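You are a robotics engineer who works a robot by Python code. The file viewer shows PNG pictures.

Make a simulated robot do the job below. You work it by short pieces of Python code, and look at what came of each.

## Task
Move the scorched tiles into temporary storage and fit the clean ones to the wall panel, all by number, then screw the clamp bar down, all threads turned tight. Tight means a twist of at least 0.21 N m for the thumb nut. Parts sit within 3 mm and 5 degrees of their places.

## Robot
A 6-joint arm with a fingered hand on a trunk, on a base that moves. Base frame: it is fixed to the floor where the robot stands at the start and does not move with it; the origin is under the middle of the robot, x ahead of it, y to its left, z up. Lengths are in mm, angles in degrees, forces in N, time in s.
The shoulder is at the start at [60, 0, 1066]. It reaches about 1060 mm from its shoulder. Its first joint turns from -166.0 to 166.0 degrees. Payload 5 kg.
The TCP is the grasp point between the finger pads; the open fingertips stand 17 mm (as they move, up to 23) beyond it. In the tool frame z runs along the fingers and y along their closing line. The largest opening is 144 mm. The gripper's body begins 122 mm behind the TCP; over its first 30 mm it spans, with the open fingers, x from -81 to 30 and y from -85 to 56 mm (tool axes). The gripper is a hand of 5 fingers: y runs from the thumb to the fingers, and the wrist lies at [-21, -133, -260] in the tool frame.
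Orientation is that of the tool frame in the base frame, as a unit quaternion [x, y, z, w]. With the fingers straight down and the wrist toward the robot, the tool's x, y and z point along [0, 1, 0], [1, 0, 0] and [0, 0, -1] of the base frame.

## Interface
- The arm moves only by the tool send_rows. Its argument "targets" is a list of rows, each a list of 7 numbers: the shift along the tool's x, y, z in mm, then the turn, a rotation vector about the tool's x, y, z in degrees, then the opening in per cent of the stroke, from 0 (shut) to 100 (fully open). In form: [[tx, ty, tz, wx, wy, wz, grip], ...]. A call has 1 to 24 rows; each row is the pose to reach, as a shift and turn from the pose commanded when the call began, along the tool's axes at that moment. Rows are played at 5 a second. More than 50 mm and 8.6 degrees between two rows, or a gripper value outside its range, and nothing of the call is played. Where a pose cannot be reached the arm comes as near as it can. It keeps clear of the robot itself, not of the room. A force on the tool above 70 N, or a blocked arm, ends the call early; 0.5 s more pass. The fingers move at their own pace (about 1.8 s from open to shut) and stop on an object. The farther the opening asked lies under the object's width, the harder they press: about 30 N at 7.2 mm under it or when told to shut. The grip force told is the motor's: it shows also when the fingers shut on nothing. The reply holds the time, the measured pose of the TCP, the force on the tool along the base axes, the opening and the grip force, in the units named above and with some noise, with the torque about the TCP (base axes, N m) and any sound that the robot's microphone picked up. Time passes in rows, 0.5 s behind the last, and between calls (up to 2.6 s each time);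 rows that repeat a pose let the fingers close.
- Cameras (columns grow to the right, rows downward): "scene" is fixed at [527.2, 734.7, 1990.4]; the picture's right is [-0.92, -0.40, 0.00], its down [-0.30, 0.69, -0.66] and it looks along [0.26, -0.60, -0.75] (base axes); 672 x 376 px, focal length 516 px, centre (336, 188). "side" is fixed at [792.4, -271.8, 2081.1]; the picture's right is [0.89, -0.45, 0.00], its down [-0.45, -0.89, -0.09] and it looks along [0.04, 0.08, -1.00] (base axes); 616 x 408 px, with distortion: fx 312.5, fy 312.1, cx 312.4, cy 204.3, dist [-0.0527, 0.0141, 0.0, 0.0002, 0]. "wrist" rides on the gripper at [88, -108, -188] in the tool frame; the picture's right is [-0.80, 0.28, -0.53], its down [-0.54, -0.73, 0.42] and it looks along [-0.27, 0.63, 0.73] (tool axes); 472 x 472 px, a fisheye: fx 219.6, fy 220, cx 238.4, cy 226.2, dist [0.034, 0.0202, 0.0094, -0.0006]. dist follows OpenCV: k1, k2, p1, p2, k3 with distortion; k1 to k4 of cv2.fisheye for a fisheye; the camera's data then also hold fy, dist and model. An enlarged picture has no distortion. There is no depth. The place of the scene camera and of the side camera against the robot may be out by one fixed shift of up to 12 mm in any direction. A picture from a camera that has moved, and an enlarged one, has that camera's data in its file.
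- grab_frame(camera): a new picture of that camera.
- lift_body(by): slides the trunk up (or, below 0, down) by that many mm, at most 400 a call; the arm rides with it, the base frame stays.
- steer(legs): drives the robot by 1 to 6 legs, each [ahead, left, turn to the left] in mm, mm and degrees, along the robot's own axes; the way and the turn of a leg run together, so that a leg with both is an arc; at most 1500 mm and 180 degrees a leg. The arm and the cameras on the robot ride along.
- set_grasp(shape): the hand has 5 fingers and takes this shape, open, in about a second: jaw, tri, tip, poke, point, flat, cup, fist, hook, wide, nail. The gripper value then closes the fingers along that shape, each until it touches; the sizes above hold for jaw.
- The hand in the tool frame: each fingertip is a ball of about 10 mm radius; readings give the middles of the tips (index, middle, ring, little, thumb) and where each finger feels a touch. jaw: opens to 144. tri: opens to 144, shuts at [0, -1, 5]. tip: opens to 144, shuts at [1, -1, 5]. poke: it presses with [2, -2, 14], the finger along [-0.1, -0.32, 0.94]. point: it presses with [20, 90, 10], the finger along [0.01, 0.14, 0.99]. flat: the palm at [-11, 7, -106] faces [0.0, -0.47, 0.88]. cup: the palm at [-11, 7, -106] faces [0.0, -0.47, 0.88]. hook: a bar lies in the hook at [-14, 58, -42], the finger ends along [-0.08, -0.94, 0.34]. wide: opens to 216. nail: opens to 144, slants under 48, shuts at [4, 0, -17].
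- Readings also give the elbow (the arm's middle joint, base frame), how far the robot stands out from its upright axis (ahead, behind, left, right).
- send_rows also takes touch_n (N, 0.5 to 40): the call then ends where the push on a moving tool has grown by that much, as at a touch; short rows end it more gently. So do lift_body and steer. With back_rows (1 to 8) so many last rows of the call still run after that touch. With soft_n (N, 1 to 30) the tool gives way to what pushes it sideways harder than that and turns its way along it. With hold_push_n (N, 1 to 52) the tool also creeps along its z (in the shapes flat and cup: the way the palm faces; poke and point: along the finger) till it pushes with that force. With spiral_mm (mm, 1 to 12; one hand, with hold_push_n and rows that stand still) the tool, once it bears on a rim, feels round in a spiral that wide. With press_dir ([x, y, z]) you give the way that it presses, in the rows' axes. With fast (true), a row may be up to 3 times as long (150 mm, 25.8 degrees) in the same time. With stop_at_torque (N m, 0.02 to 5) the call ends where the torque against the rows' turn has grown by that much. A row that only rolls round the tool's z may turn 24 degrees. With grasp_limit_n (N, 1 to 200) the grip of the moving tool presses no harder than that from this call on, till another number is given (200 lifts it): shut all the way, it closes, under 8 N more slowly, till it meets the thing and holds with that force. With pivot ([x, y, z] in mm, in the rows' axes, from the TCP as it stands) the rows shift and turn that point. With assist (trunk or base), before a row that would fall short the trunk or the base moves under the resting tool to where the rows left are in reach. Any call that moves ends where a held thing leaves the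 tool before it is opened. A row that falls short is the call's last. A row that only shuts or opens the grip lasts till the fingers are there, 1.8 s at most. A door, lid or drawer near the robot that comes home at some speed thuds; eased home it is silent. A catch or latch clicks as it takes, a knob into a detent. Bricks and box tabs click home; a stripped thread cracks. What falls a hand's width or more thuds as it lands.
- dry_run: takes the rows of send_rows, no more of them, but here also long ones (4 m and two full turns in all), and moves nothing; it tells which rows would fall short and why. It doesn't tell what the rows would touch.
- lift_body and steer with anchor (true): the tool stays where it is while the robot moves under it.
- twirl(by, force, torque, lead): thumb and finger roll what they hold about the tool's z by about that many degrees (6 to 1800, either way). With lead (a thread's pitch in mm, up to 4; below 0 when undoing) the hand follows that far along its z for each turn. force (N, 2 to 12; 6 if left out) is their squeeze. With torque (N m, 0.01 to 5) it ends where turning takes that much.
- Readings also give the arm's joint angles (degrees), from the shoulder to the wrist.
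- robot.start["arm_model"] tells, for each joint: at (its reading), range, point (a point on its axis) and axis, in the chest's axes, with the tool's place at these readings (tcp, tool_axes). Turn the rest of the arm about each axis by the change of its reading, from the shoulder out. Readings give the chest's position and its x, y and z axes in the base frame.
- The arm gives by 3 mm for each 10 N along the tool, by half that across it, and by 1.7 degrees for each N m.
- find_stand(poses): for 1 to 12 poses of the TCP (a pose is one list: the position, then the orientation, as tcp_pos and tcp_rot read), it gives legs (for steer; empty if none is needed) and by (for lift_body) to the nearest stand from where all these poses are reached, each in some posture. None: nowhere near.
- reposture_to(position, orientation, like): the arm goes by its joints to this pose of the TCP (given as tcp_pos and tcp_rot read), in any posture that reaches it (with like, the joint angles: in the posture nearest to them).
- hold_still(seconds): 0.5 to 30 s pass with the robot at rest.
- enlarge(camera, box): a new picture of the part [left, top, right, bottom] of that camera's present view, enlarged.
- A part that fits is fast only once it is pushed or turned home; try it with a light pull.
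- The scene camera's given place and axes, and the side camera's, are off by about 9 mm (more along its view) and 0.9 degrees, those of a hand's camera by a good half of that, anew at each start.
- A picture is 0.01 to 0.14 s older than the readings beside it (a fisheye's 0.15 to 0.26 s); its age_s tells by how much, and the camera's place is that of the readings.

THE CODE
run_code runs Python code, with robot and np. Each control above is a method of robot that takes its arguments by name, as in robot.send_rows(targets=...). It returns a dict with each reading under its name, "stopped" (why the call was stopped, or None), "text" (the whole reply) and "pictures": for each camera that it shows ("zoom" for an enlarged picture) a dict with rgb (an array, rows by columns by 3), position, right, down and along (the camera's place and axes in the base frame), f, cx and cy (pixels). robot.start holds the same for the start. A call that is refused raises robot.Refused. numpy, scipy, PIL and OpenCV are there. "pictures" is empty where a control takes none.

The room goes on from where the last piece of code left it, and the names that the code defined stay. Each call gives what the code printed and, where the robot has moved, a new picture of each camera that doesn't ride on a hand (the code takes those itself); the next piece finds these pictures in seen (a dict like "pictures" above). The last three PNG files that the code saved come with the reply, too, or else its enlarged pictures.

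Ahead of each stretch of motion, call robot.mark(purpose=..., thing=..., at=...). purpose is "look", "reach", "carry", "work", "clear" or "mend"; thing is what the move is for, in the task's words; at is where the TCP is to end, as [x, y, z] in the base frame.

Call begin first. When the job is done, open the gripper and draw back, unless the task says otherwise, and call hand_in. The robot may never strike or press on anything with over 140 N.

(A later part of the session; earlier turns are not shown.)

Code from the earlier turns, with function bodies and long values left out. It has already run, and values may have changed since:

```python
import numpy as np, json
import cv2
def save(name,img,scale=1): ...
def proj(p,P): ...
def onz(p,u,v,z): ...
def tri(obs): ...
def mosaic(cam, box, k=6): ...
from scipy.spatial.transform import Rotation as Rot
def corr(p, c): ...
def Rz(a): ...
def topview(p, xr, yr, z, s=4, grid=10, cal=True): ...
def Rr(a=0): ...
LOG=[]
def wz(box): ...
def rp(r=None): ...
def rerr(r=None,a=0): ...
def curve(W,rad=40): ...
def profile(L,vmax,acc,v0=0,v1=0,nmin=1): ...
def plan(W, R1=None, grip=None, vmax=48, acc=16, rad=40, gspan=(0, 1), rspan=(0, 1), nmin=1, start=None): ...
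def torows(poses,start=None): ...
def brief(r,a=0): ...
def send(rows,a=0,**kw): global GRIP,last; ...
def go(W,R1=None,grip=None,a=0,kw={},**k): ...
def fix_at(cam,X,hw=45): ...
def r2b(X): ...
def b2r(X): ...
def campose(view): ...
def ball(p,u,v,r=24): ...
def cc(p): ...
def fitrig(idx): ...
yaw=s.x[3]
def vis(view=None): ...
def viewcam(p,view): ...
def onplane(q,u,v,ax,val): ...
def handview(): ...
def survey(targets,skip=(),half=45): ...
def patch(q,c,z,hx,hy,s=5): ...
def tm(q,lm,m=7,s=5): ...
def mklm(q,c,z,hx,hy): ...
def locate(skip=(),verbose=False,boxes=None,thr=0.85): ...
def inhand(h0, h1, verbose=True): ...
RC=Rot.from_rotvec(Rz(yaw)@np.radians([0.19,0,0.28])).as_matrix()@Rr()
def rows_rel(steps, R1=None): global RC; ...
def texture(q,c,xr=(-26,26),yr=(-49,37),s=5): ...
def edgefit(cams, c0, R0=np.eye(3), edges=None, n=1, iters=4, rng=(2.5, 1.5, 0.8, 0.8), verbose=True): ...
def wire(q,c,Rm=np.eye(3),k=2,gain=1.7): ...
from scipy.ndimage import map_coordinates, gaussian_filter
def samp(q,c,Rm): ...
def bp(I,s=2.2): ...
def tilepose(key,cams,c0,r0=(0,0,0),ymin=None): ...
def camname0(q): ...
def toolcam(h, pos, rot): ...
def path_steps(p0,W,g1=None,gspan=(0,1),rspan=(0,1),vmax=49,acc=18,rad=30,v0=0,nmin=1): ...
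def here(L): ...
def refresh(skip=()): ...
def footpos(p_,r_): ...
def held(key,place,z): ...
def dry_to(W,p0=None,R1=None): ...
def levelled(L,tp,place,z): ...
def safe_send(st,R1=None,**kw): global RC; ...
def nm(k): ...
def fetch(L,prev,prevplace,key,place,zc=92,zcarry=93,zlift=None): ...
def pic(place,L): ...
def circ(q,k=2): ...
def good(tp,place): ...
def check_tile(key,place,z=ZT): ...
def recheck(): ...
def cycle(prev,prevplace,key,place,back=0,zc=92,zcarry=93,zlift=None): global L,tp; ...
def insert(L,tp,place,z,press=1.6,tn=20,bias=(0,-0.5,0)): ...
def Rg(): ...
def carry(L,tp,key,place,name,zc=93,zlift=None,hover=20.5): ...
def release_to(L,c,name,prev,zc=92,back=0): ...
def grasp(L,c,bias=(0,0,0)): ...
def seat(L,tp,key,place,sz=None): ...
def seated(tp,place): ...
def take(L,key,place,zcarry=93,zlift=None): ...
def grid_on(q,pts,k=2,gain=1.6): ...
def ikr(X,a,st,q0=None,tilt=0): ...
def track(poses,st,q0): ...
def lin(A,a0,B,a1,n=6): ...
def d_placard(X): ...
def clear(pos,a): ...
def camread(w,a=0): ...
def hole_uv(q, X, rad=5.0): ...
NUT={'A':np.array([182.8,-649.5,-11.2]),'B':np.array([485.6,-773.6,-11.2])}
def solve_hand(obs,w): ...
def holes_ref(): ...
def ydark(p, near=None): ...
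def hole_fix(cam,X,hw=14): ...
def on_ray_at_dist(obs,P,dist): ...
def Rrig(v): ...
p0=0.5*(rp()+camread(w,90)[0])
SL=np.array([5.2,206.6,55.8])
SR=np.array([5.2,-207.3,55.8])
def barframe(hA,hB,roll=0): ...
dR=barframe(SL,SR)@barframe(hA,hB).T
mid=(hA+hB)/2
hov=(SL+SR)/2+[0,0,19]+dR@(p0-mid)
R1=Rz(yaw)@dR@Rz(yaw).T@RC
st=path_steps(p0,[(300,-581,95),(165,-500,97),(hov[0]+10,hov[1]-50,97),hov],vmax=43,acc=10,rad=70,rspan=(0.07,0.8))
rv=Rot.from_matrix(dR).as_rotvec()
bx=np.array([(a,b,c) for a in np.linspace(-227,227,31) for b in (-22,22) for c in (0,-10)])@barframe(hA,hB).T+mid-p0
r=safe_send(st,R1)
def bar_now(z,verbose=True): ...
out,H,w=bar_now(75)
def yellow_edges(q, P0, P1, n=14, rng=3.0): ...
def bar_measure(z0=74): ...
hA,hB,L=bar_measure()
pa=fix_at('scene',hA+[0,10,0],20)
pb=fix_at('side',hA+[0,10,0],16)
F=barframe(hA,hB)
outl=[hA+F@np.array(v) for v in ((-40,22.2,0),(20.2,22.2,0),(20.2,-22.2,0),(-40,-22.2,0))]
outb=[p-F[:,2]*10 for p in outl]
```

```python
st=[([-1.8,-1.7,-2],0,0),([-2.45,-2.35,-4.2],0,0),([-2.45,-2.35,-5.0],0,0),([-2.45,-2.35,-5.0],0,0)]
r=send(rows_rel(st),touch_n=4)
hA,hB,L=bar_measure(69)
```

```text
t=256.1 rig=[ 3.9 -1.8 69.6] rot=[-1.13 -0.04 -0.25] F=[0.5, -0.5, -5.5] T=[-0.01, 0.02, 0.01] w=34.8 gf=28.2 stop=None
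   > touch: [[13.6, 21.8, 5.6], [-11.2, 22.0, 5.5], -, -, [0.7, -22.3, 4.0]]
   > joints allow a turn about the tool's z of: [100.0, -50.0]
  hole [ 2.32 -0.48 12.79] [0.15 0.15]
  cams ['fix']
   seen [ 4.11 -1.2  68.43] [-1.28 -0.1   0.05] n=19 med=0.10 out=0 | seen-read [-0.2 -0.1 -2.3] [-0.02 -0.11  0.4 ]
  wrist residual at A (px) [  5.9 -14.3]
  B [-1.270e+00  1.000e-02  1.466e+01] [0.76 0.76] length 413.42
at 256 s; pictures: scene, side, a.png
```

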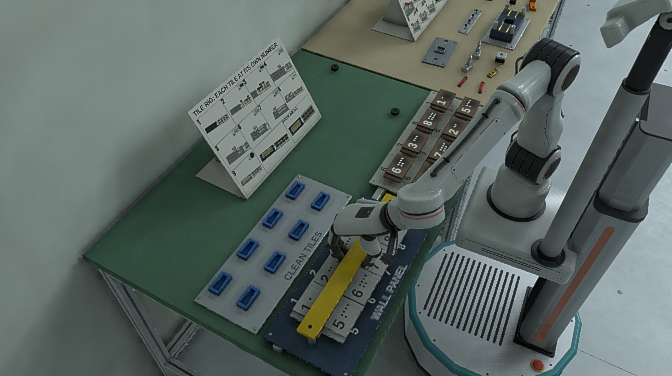

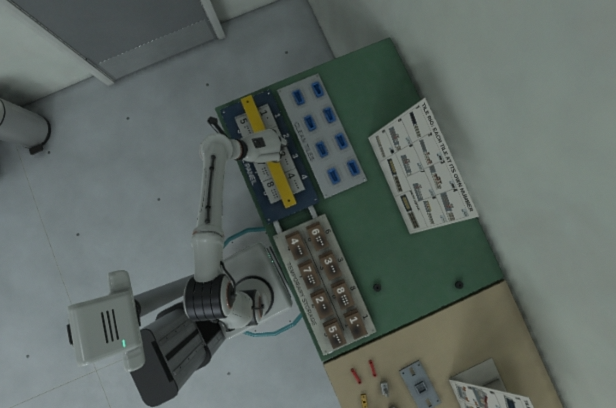

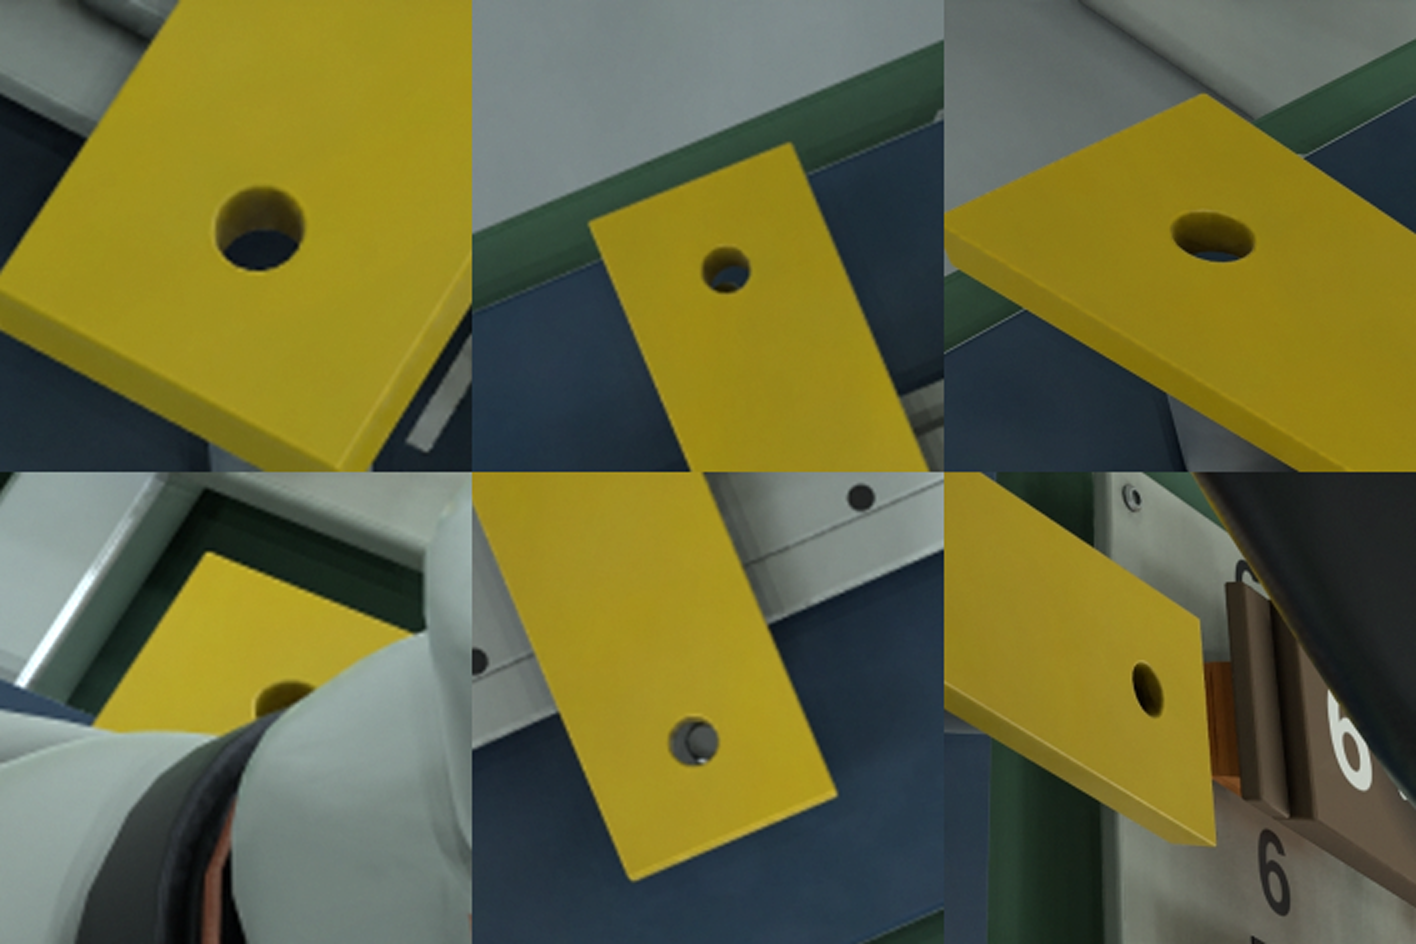

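```python
hA,hB,L=bar_measure(69); print(L['read'])
```

```text
hole [ 2.32 -0.48 12.78] [0.15 0.15]
  cams ['fix']
   seen [ 4.1  -1.2  68.43] [-1.28 -0.1   0.05] n=19 med=0.09 out=0 | seen-read [-0.2 -0.1 -2.3] [-0.01 -0.11  0.4 ]
  wrist residual at A (px) [  5.9 -14.2]
  B [-1.270e+00  1.000e-02  1.465e+01] [0.76 0.76] length 413.42
(array([ 4.26117856, -1.08517   , 70.70898157]), array([-1.26534231,  0.00442635, -0.35493703]))
at 256 s; pictures: a.png
```

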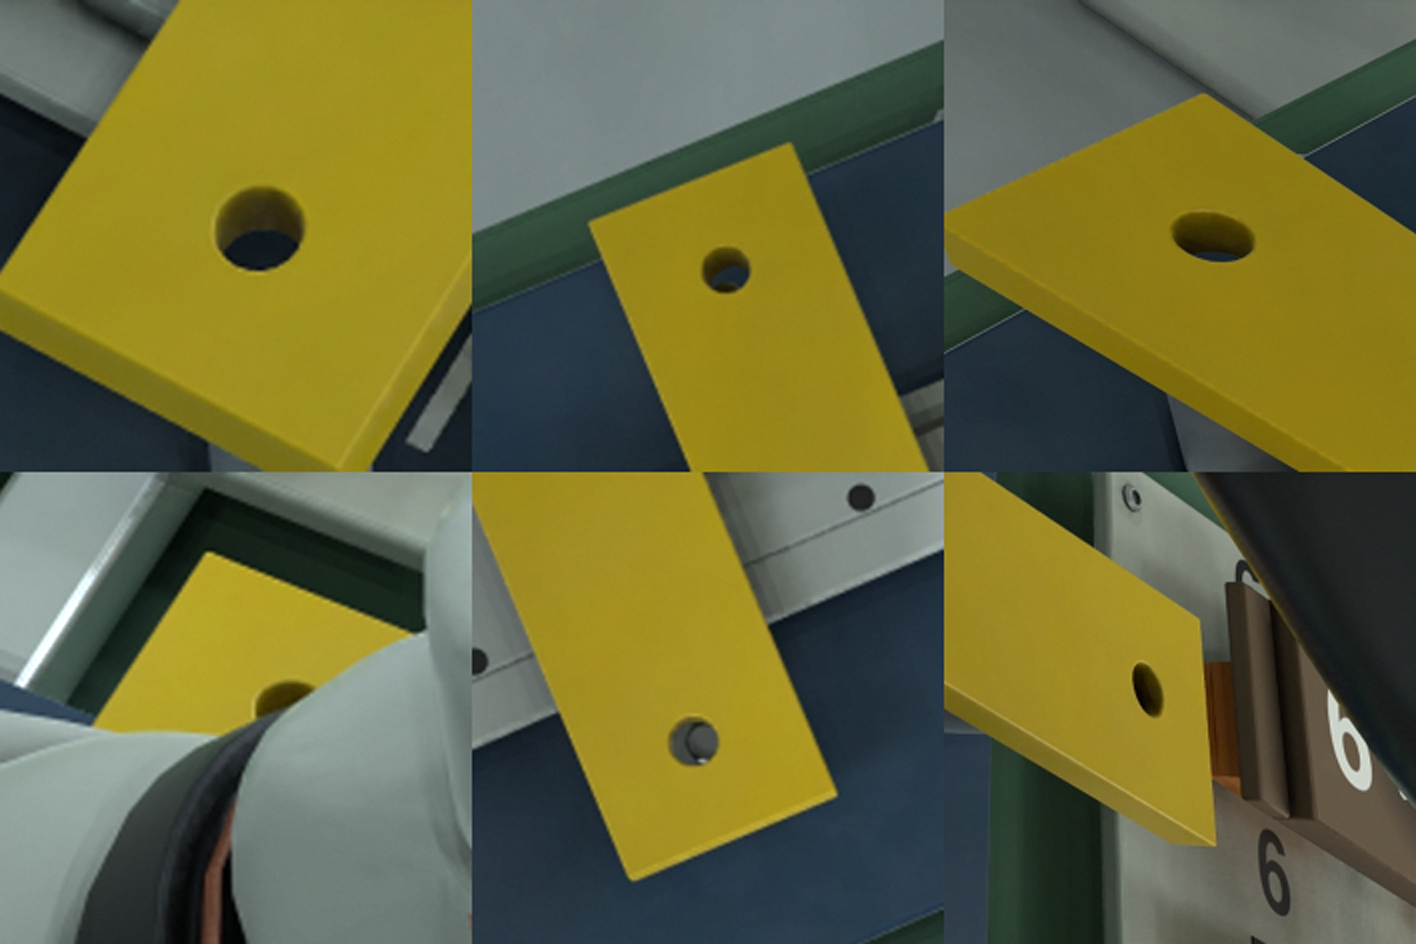

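```python
H=holes_ref()
print('screw by reading',proj(cc(H[1]),r2b((98.7,-312.3,0)))[0].round(1),'by fit',proj(corr(H[1],L['c']),r2b((98.7,-312.3,0)))[0].round(1),'seen (188,25)')
print('A by reading',(proj(cc(H[0]),r2b(hA))[0]-ydark(H[0])[0]).round(1))
c=hole_fix('side',SR+[0,0,14]); print('B side',(b2r(onz(*c,r2b(SR+[0,0,14.6])[2]))-SR).round(2))
print(robot.grab_frame(camera='wrist')['pictures']['wrist']['age_s'],robot.grab_frame(camera='side')['pictures']['side']['age_s'],robot.grab_frame(camera='scene')['pictures']['scene']['age_s'])
print([r_['joint angles'] for r_ in LOG[-2:]])
```

```text
screw by reading [177.5  17.5] by fit [185.1  24.5] seen (188,25)
A by reading [-0.7  1.2]
B side [-2.   -0.24 14.6 ]
0.208 0.021 0.04
[[-68.2, 11.3, 0.0, 102.6, -61.0, 71.6, 70.3], [-68.4, 11.2, 0.0, 103.4, -61.2, 71.5, 71.4]]
at 256 s; pictures: 1047_zoom.png, 1048_zoom.png, 1049_zoom.png
```

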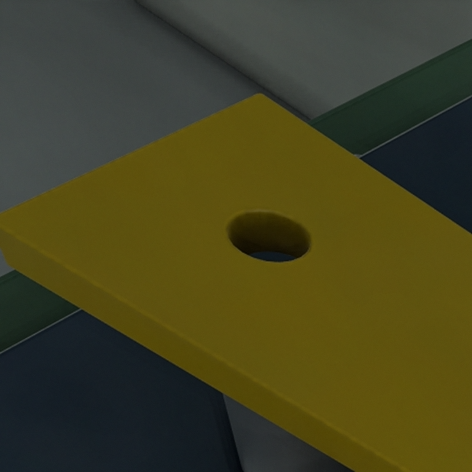

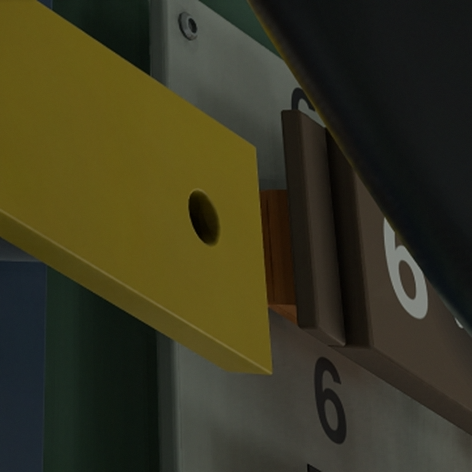

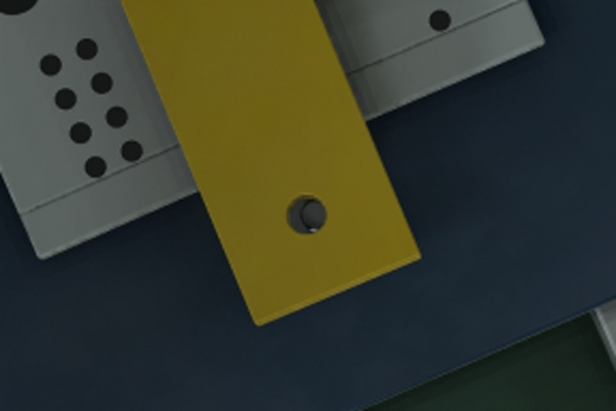

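```python
r=robot.hold_still(seconds=1.5); last=r; LOG.append(r); brief(r)
hA,hB,L=bar_measure(69)
c=hole_fix('side',SR+[0,0,14]); print('B side',(b2r(onz(*c,r2b(hB)[2]))-SR).round(2))
```

```text
t=257.6 rig=[ 3.9 -2.  69.3] rot=[-1.13 -0.04 -0.25] F=[-0.4, 0.7, -5.6] T=[0.0, 0.02, 0.02] w=34.8 gf=27.7 stop=None
   > mean force: [-0.03, -0.23, -5.24]
   > touch: [[12.7, 22.1, 6.2], [-12.5, 21.6, 6.2], -, -, [0.8, -22.0, 4.0]]
  hole [ 1.97 -0.66 12.17] [0.09 0.09]
  cams ['fix']
   seen [ 4.19 -1.13 69.18] [-1.26  0.05 -0.37] n=19 med=0.13 out=0 | seen-read [-0.1  0.2 -1.3] [0.06 0.01 0.  ]
  wrist residual at A (px) [-2.4 -0.7]
  B [-1.69 -0.44 14.77] [0.01 0.01] length 413.7
B side [-1.68 -0.43 14.77]
at 258 s; pictures: scene, side, a.png
```

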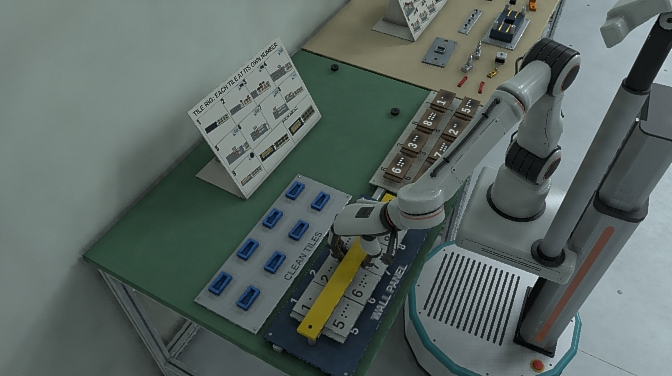

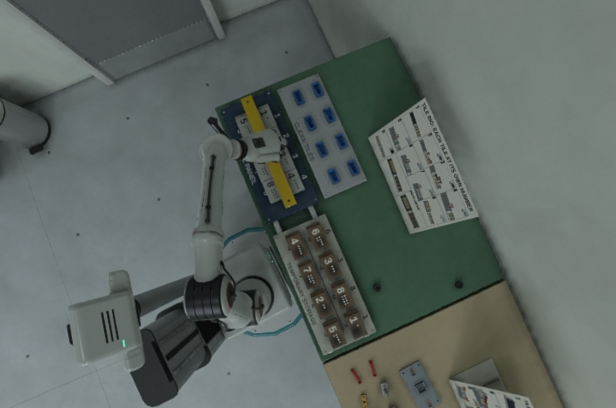

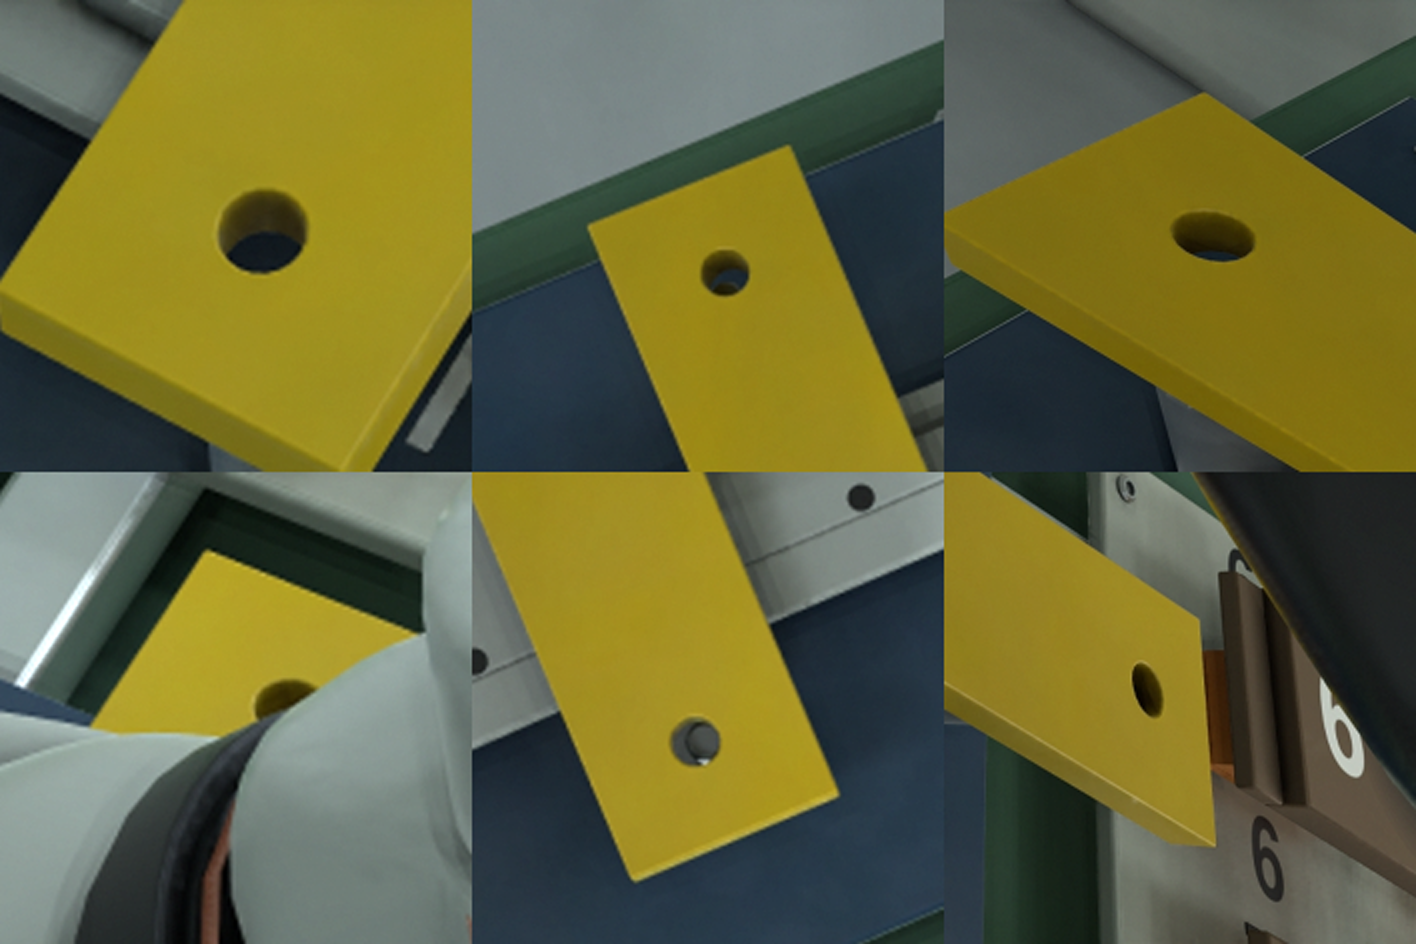

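```python
st=[([0,0.5,-0.3],1,0)]*5
r=send(rows_rel(st,Rrig([0,0,0.5])@RC)); print(r['joint angles'])
hA,hB,L=bar_measure(68)
c=hole_fix('side',SR+[0,0,14]); print('B side',(b2r(onz(*c,r2b(hB)[2]))-SR).round(2))
```

```text
t=258.7 rig=[ 3.  -0.1 69.8] rot=[-1.3   0.12  0.24] F=[0.4, 0.6, -5.0] T=[0.01, 0.02, -0.01] w=34.8 gf=28.3 stop=None
   > mean force: [0.06, -0.11, -5.15]
   > touch: [[13.3, 22.1, 6.0], [-12.4, 22.5, 6.4], -, -, [0.9, -22.3, 4.2]]
   > joints allow a turn about the tool's z of: [100.0, -50.0]
[-68.5, 11.2, 0.0, 103.5, -61.1, 71.2, 71.1]
  hole [-0.46 -0.14 11.51] [0.1 0.1]
  cams ['fix']
   seen [ 3.47 -0.68 68.83] [-1.23 -0.07  0.15] n=21 med=0.08 out=0 | seen-read [ 0.5  1.2 -0.6] [ 0.13 -0.03 -0.04]
  wrist residual at A (px) [-1.4 -0.5]
  B [-0.51  0.04 14.47] [0.07 0.07] length 413.73
B side [-0.44  0.07 14.47]
at 259 s; pictures: scene, side, a.png
```

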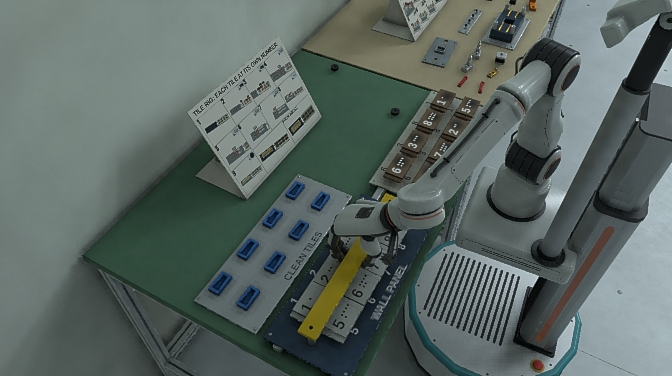

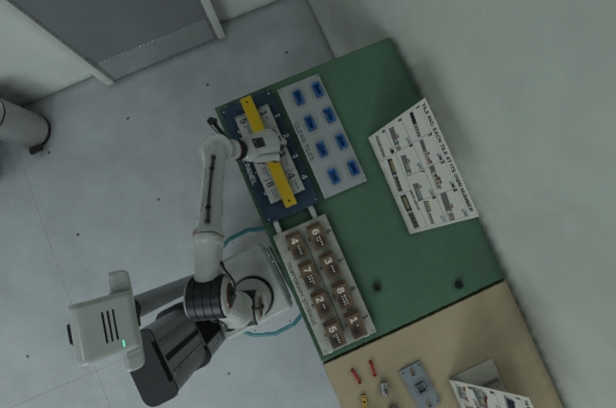

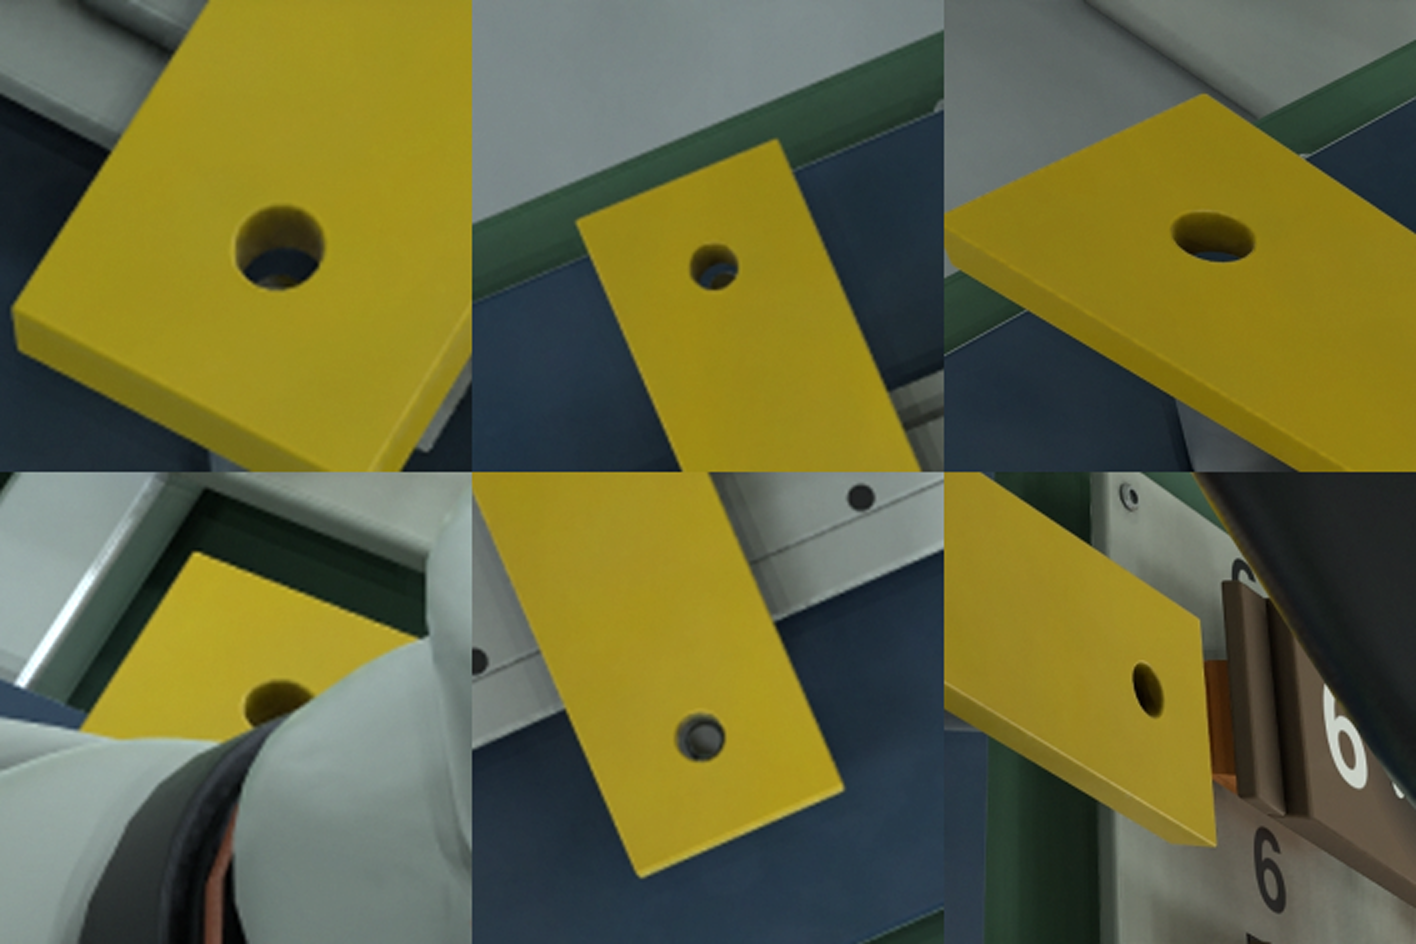

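```python
st=[([0.45,0,-z],0,0) for z in (1,3,5.5,8,10)]
r=send(rows_rel(st),touch_n=4)
try:
    hA,hB,L=bar_measure(59)
except Exception as ex: print(ex)
```

```text
t=260.1 rig=[ 4.4 -1.  58.2] rot=[-1.3   0.12  0.24] F=[-0.9, 0.3, -5.0] T=[-0.01, -0.02, 0.0] w=35.1 gf=27.8 stop=None
   > touch: [[13.3, 22.9, 6.2], [-12.6, 22.4, 5.3], -, -, [1.3, -21.8, 4.1]]
   > joints allow a turn about the tool's z of: [100.0, -50.0]
  hole [ 0.86 -0.29  0.7 ] [0.1 0.1]
  cams ['fix']
   seen [ 4.74 -0.89 59.93] [-1.2  -0.07  0.17] n=22 med=0.12 out=0 | seen-read [-0.1 -0.2  1. ] [ 0.24 -0.16 -0.05]
  wrist residual at A (px) [0.3 7.3]
  B [ 0.88 -0.28  5.47] [0.05 0.05] length 413.92
at 260 s; pictures: scene, side, a.png
```

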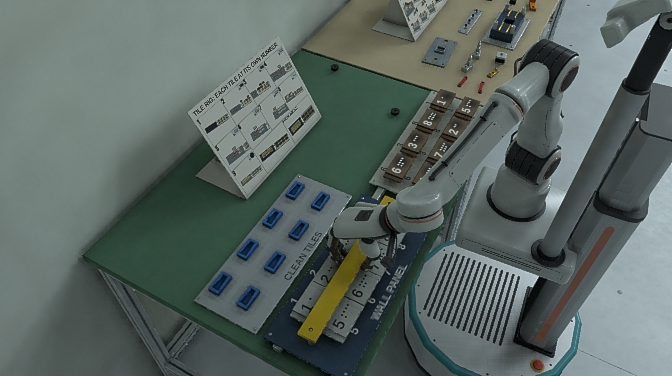

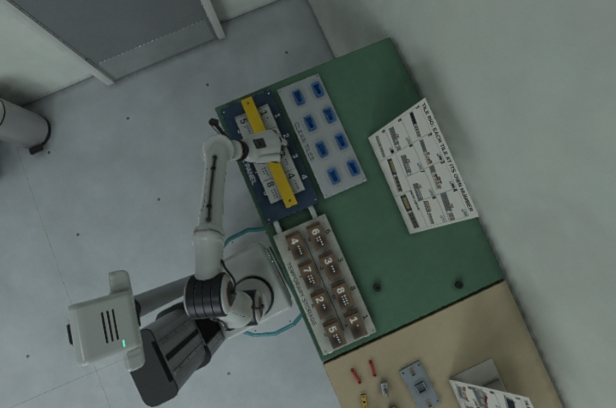

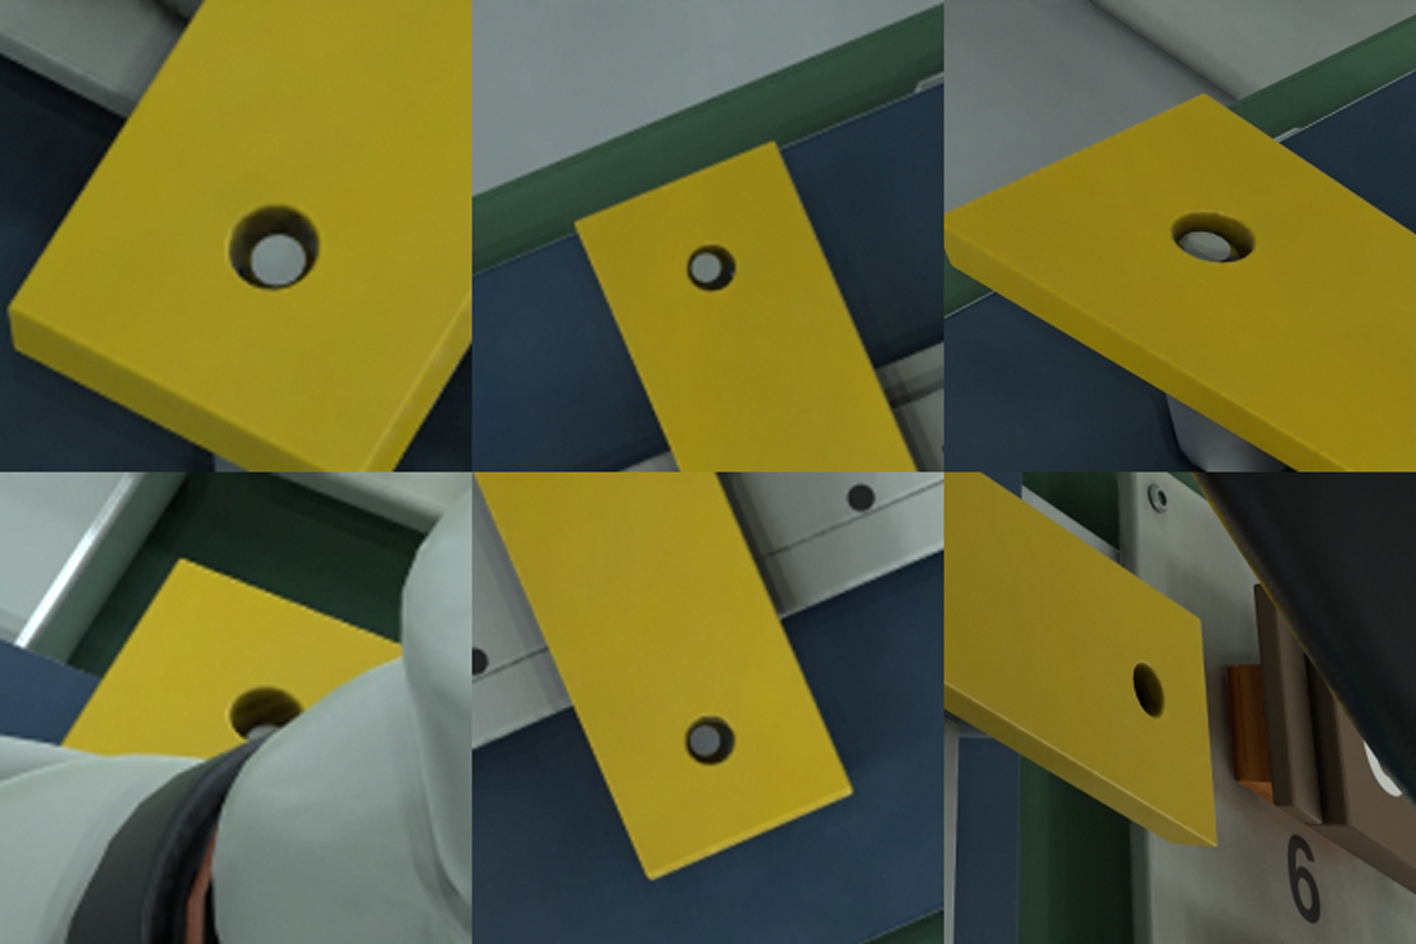

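```python
r=send(rows_rel([([-0.5,0.2,-z],0,0) for z in (2.5,4.8,5.8)],Rrig([0.4,0,0])@RC),touch_n=3)
r=send(rows_rel([([0,0,0],0,0)]*4),grasp_limit_n=2.5)
a=hole_fix('side',SL+[0,0,-8]); 
hz=handview(); save('b.png',np.clip(hz['rgb']*1.5,0,255).astype(np.uint8),1.5)
robot.mark(purpose='clear',thing='clamp bar',at=r2b(rp()).round(0).tolist())
r=send(rows_rel([([0,0,0.5],0,40)]))
ims=[]
for S_ in (SL,SR):
    t=np.linspace(0,2*np.pi,30); ring=lambda r_,z:np.stack([S_[0]+r_*np.cos(t),S_[1]+r_*np.sin(t),z+0*t],1)
    sg=1 if S_[1]>0 else -1
    ol=[(S_[0]+a_,S_[1]+sg*b_,44.2) for a_,b_ in ((22.2,-30),(22.2,20.2),(-22.2,20.2),(-22.2,-30))]
    ims.append(np.hstack([grid_on(cc(fix_at(cam,S_-[0,0,10],24)),[(ring(5,44.2),''),(ol,'')],k=1,gain=1.3)[:376,:616] for cam in ('scene','side')]))
save('a.png',np.vstack(ims))
```

```text
t=261.1 rig=[ 5.  -0.6 53.8] rot=[-1.3  -0.04  0.24] F=[-0.3, 0.2, -2.9] T=[0.03, -0.01, 0.02] w=35.1 gf=28.0 stop=None
   > touch: [[13.7, 22.4, 7.6], [-12.5, 22.0, 5.5], -, -, [1.3, -23.3, 4.9]]
   > joints allow a turn about the tool's z of: [100.0, -50.0]
t=262.3 rig=[ 5.  -0.8 53.8] rot=[-1.14  0.13  0.16] F=[0.9, 0.6, -2.6] T=[0.03, 0.03, -0.01] w=37.7 gf=3.1 stop=None
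   > mean force: [0.31, -0.03, -2.11]
   > touch: [[14.0, 23.0, 8.9], [-11.8, 21.1, 5.7], -, -, [1.9, -27.5, 8.8]]
   > joints allow a turn about the tool's z of: [100.0, -50.0]
t=263.8 rig=[ 5.4 -0.8 53.7] rot=[-1.3   0.12  0.24] F=[0.2, -0.1, 1.9] T=[0.03, 0.03, -0.04] w=60.3 gf=0.1 stop=None
   > touch: [[18.1, 39.4, 16.8], -, -, -, [4.6, -48.8, 16.9]]
   > joints allow a turn about the tool's z of: [100.0, -50.0]
at 264 s; pictures: scene, side, b.png, a.png
```

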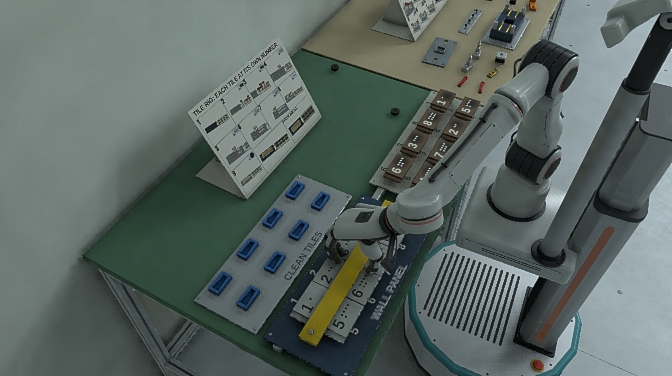

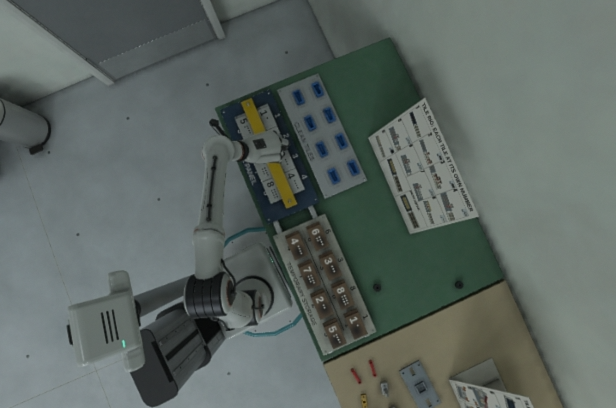

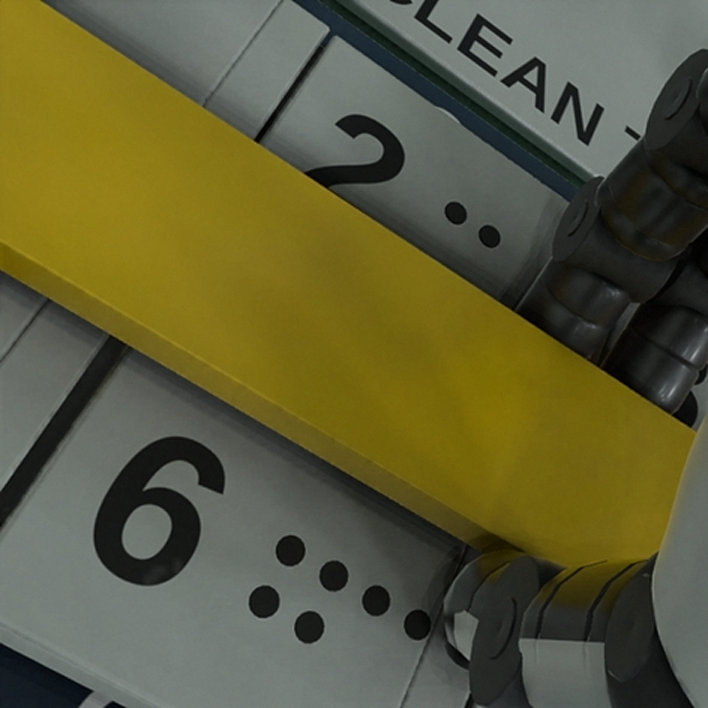

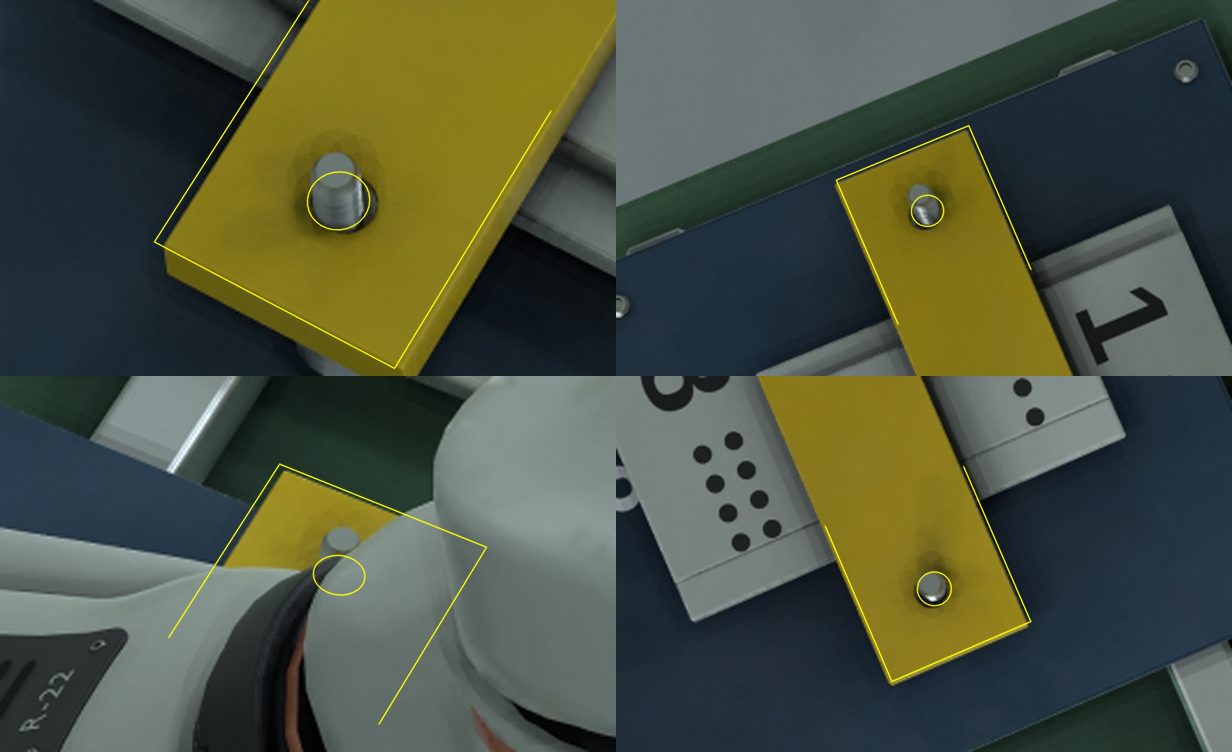

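```python
robot.mark(purpose='clear',thing='clamp bar',at=r2b((15,-25,100)).round(0).tolist())
p0=rp(); r=safe_send(path_steps(p0,[(p0[0],p0[1],88),(15,-30,102)],rad=14,acc=12,rspan=(0.4,1)),Rr())
robot.mark(purpose='reach',thing='thumb nut',at=r2b(NUT['A']+[0,0,3]).round(0).tolist())
r=robot.set_grasp(shape='tip'); last=r; LOG.append(r); GRIP=100.; brief(r); print(r['fingertips'])
st_=(420.6,-397.8,1001.2,0.0)
for k,X in (('R',(5,-207,66)),('L',(5,207,66)),('A',(183,-649.5,-8)),('B',(485.6,-773.6,-8))):
    print(k,[(a,)+tuple(int(round(v)) for v in (q[1],q[3],q[5],sv,e)) for a in (60,40,20,0,-20,-40,-60) for q,e,sv in [ikr(X,a,st_)]])
D4=mosaic('side',[215,90,325,225]); save('a.png',topview(D4,(-110,110),(-240,240),34.2,3))
sz=fix_at('scene',(5,60,40),75); save('b.png',np.clip(sz['rgb']*1.4,0,255).astype(np.uint8),2)
```

```text
t=265.2 rig=[ 13.3 -29.2 103.1] rot=[-0.24 -0.09  0.16] F=[-0.4, 0.1, 0.2] T=[0.0, 0.0, 0.02] w=58.4 gf=0.0 stop=None
   > joints allow a turn about the tool's z of: [100.0, -50.0]
t=266.1 rig=[ 13.3 -29.1 103.1] rot=[-0.4  -0.26  0.16] F=[0.3, -0.2, -0.5] T=[0.03, -0.01, -0.01] w=133.1 gf=0.0 stop=None
[[-0.7, 79.9, 4.3], [-13.0, -5.3, -62.5], [-36.1, -10.3, -78.4], [-52.0, -11.0, -87.4], [0.1, -82.0, 3.3]]
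R [(60, -22, 138, 39, 64, 0), (40, -25, 140, 33, 50, 0), (20, -24, 140, 42, 69, 0), (0, -19, 136, 59, 101, 0), (-20, -12, 129, 76, 132, 0), (-40, -4, 122, 90, 133, 0), (-60, 3, 114, 103, 125, 0)]
L [(60, 31, 77, 42, 87, 0), (40, 32, 75, 51, 85, 0), (20, 37, 67, 68, 80, 0), (0, 45, 53, 90, 63, 0), (-20, 61, 25, 120, 21, 0), (-40, 71, 9, 144, 13, 43), (-60, 63, 23, 142, 0, 63)]
A [(60, 17, 107, 77, 124, 0), (40, 11, 116, 61, 118, 0), (20, 4, 124, 44, 87, 0), (0, -1, 130, 27, 52, 0), (-20, -4, 133, 16, 30, 0), (-40, -3, 133, 26, 50, 0), (-60, 0, 129, 44, 85, 0)]
B [(60, 77, 8, 111, 16, 58), (40, 80, 2, 101, 4, 16), (20, 58, 41, 68, 49, 0), (0, 49, 56, 49, 69, 0), (-20, 46, 63, 40, 80, 0), (-40, 46, 63, 45, 74, 0), (-60, 50, 55, 61, 67, 0)]
at 266 s; pictures: scene, side, a.png, b.png
```

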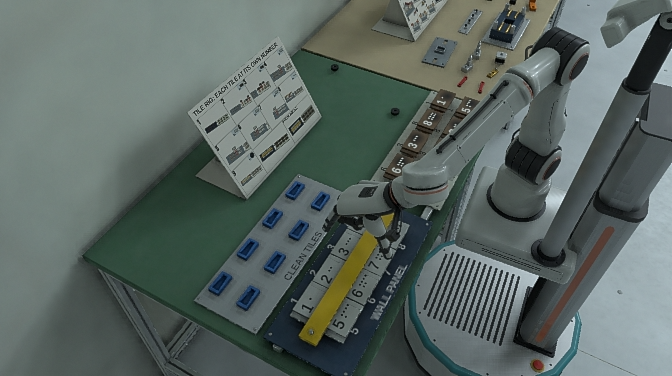

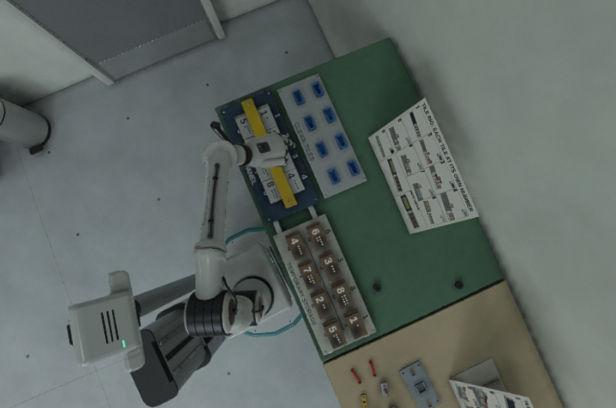

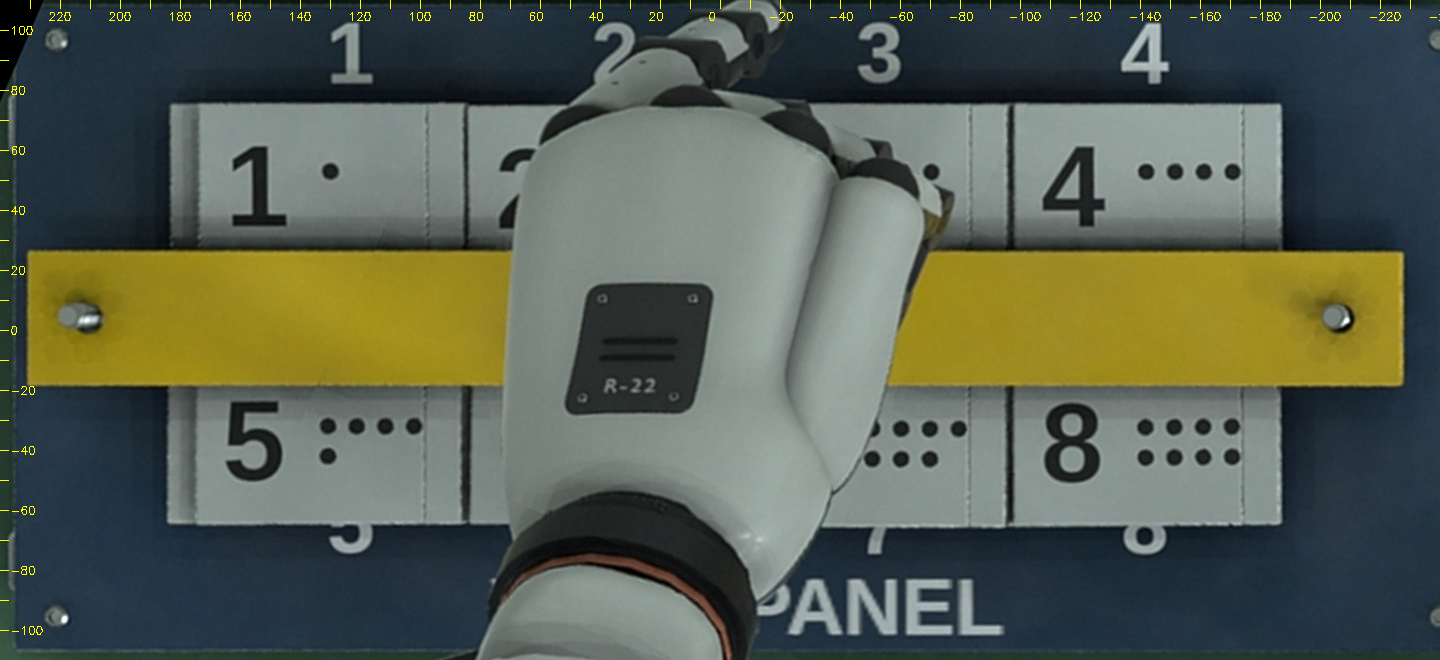

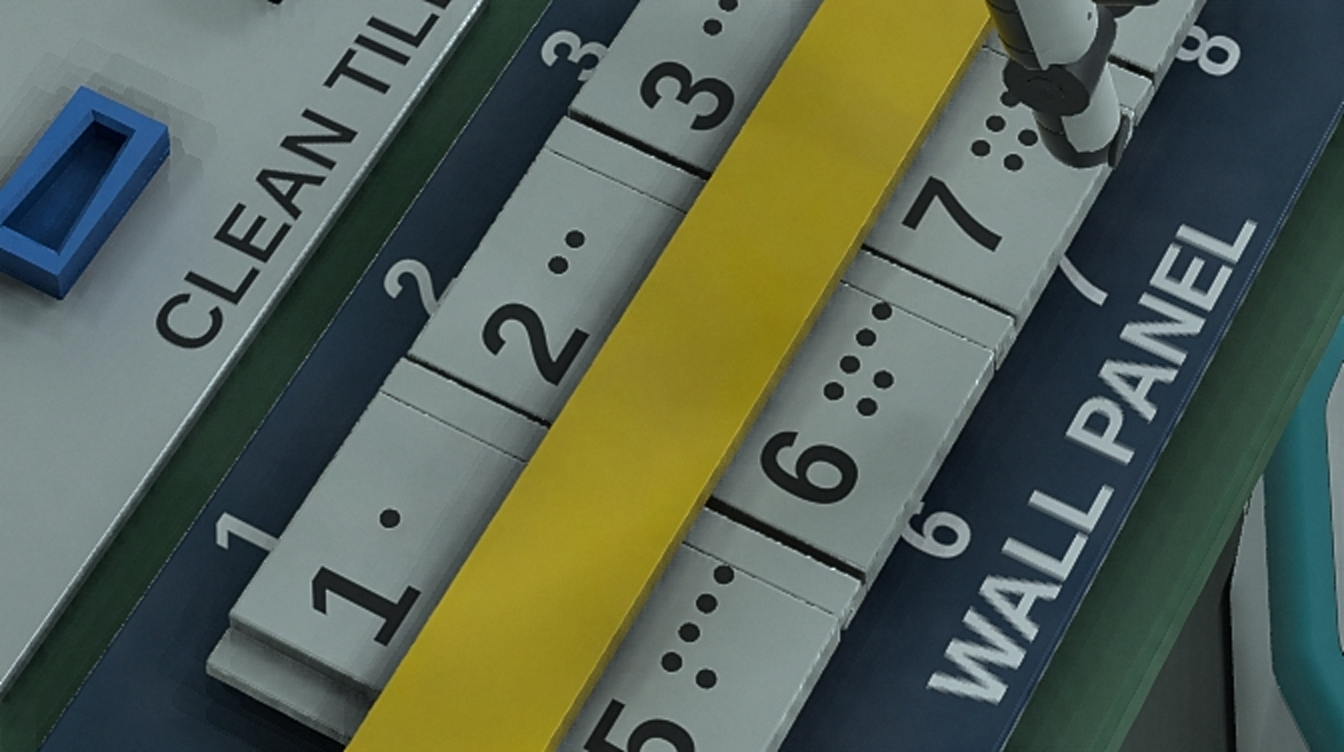

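```python
AN=10; p0=rp(); hov=np.array([NUT['A'][0],NUT['A'][1],17.])
st=path_steps(p0,[(hov[0]-2,hov[1]+8,72),hov],rad=34,rspan=(0,0.8)); st=[(d,f,max(31.,100-16*(i+1))) for i,(d,f,g) in enumerate(st)]
r=safe_send(st,Rr(AN),a=AN); print(r['fingertips'])
NB=[[20,100,150,230],[20,200,150,330],[110,70,240,200],[80,280,210,410],[10,150,110,250]]
L=locate(boxes=NB)
hz=wz([185,215,265,295]); hq=corr(hz,L['c'])
def nutwire(q,c,k=2,gain=2.0,tips=None):
    t=np.linspace(0,2*np.pi,40); ring=lambda r_,z:np.stack([c[0]+r_*np.cos(t),c[1]+r_*np.sin(t),c[2]+z+0*t],1)
    pl=[(ring(4.4,0),''),(ring(16,0),'')]
    return grid_on(q,pl,k=k,gain=gain)
save('a.png',nutwire(hq,NUT['A'])); sz=fix_at('scene',NUT['A']+[0,0,12],28); save('b.png',nutwire(cc(sz),NUT['A']))
```

```text
t=270.7 rig=[ 182.4 -650.2   18.9] rot=[-0.25  0.05  0.05] F=[0.4, 0.6, 0.0] T=[-0.01, 0.0, 0.02] w=43.2 gf=0.1 stop=None
   > joints allow a turn about the tool's z of: [10.0, -90.0]
[[1.3, 33.3, 5.1], [-12.1, -5.8, -67.1], [-36.2, -10.0, -77.9], [-50.8, -11.6, -87.0], [0.2, -33.3, 4.8]]
   seen [ 183.14 -651.     20.33] [-0.23 -0.08 10.12] n=18 med=0.07 out=0 | seen-read [ 0.2 -0.5  1.5] [ 0.02 -0.04 -0.05]
at 271 s; pictures: scene, side, a.png, b.png
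```

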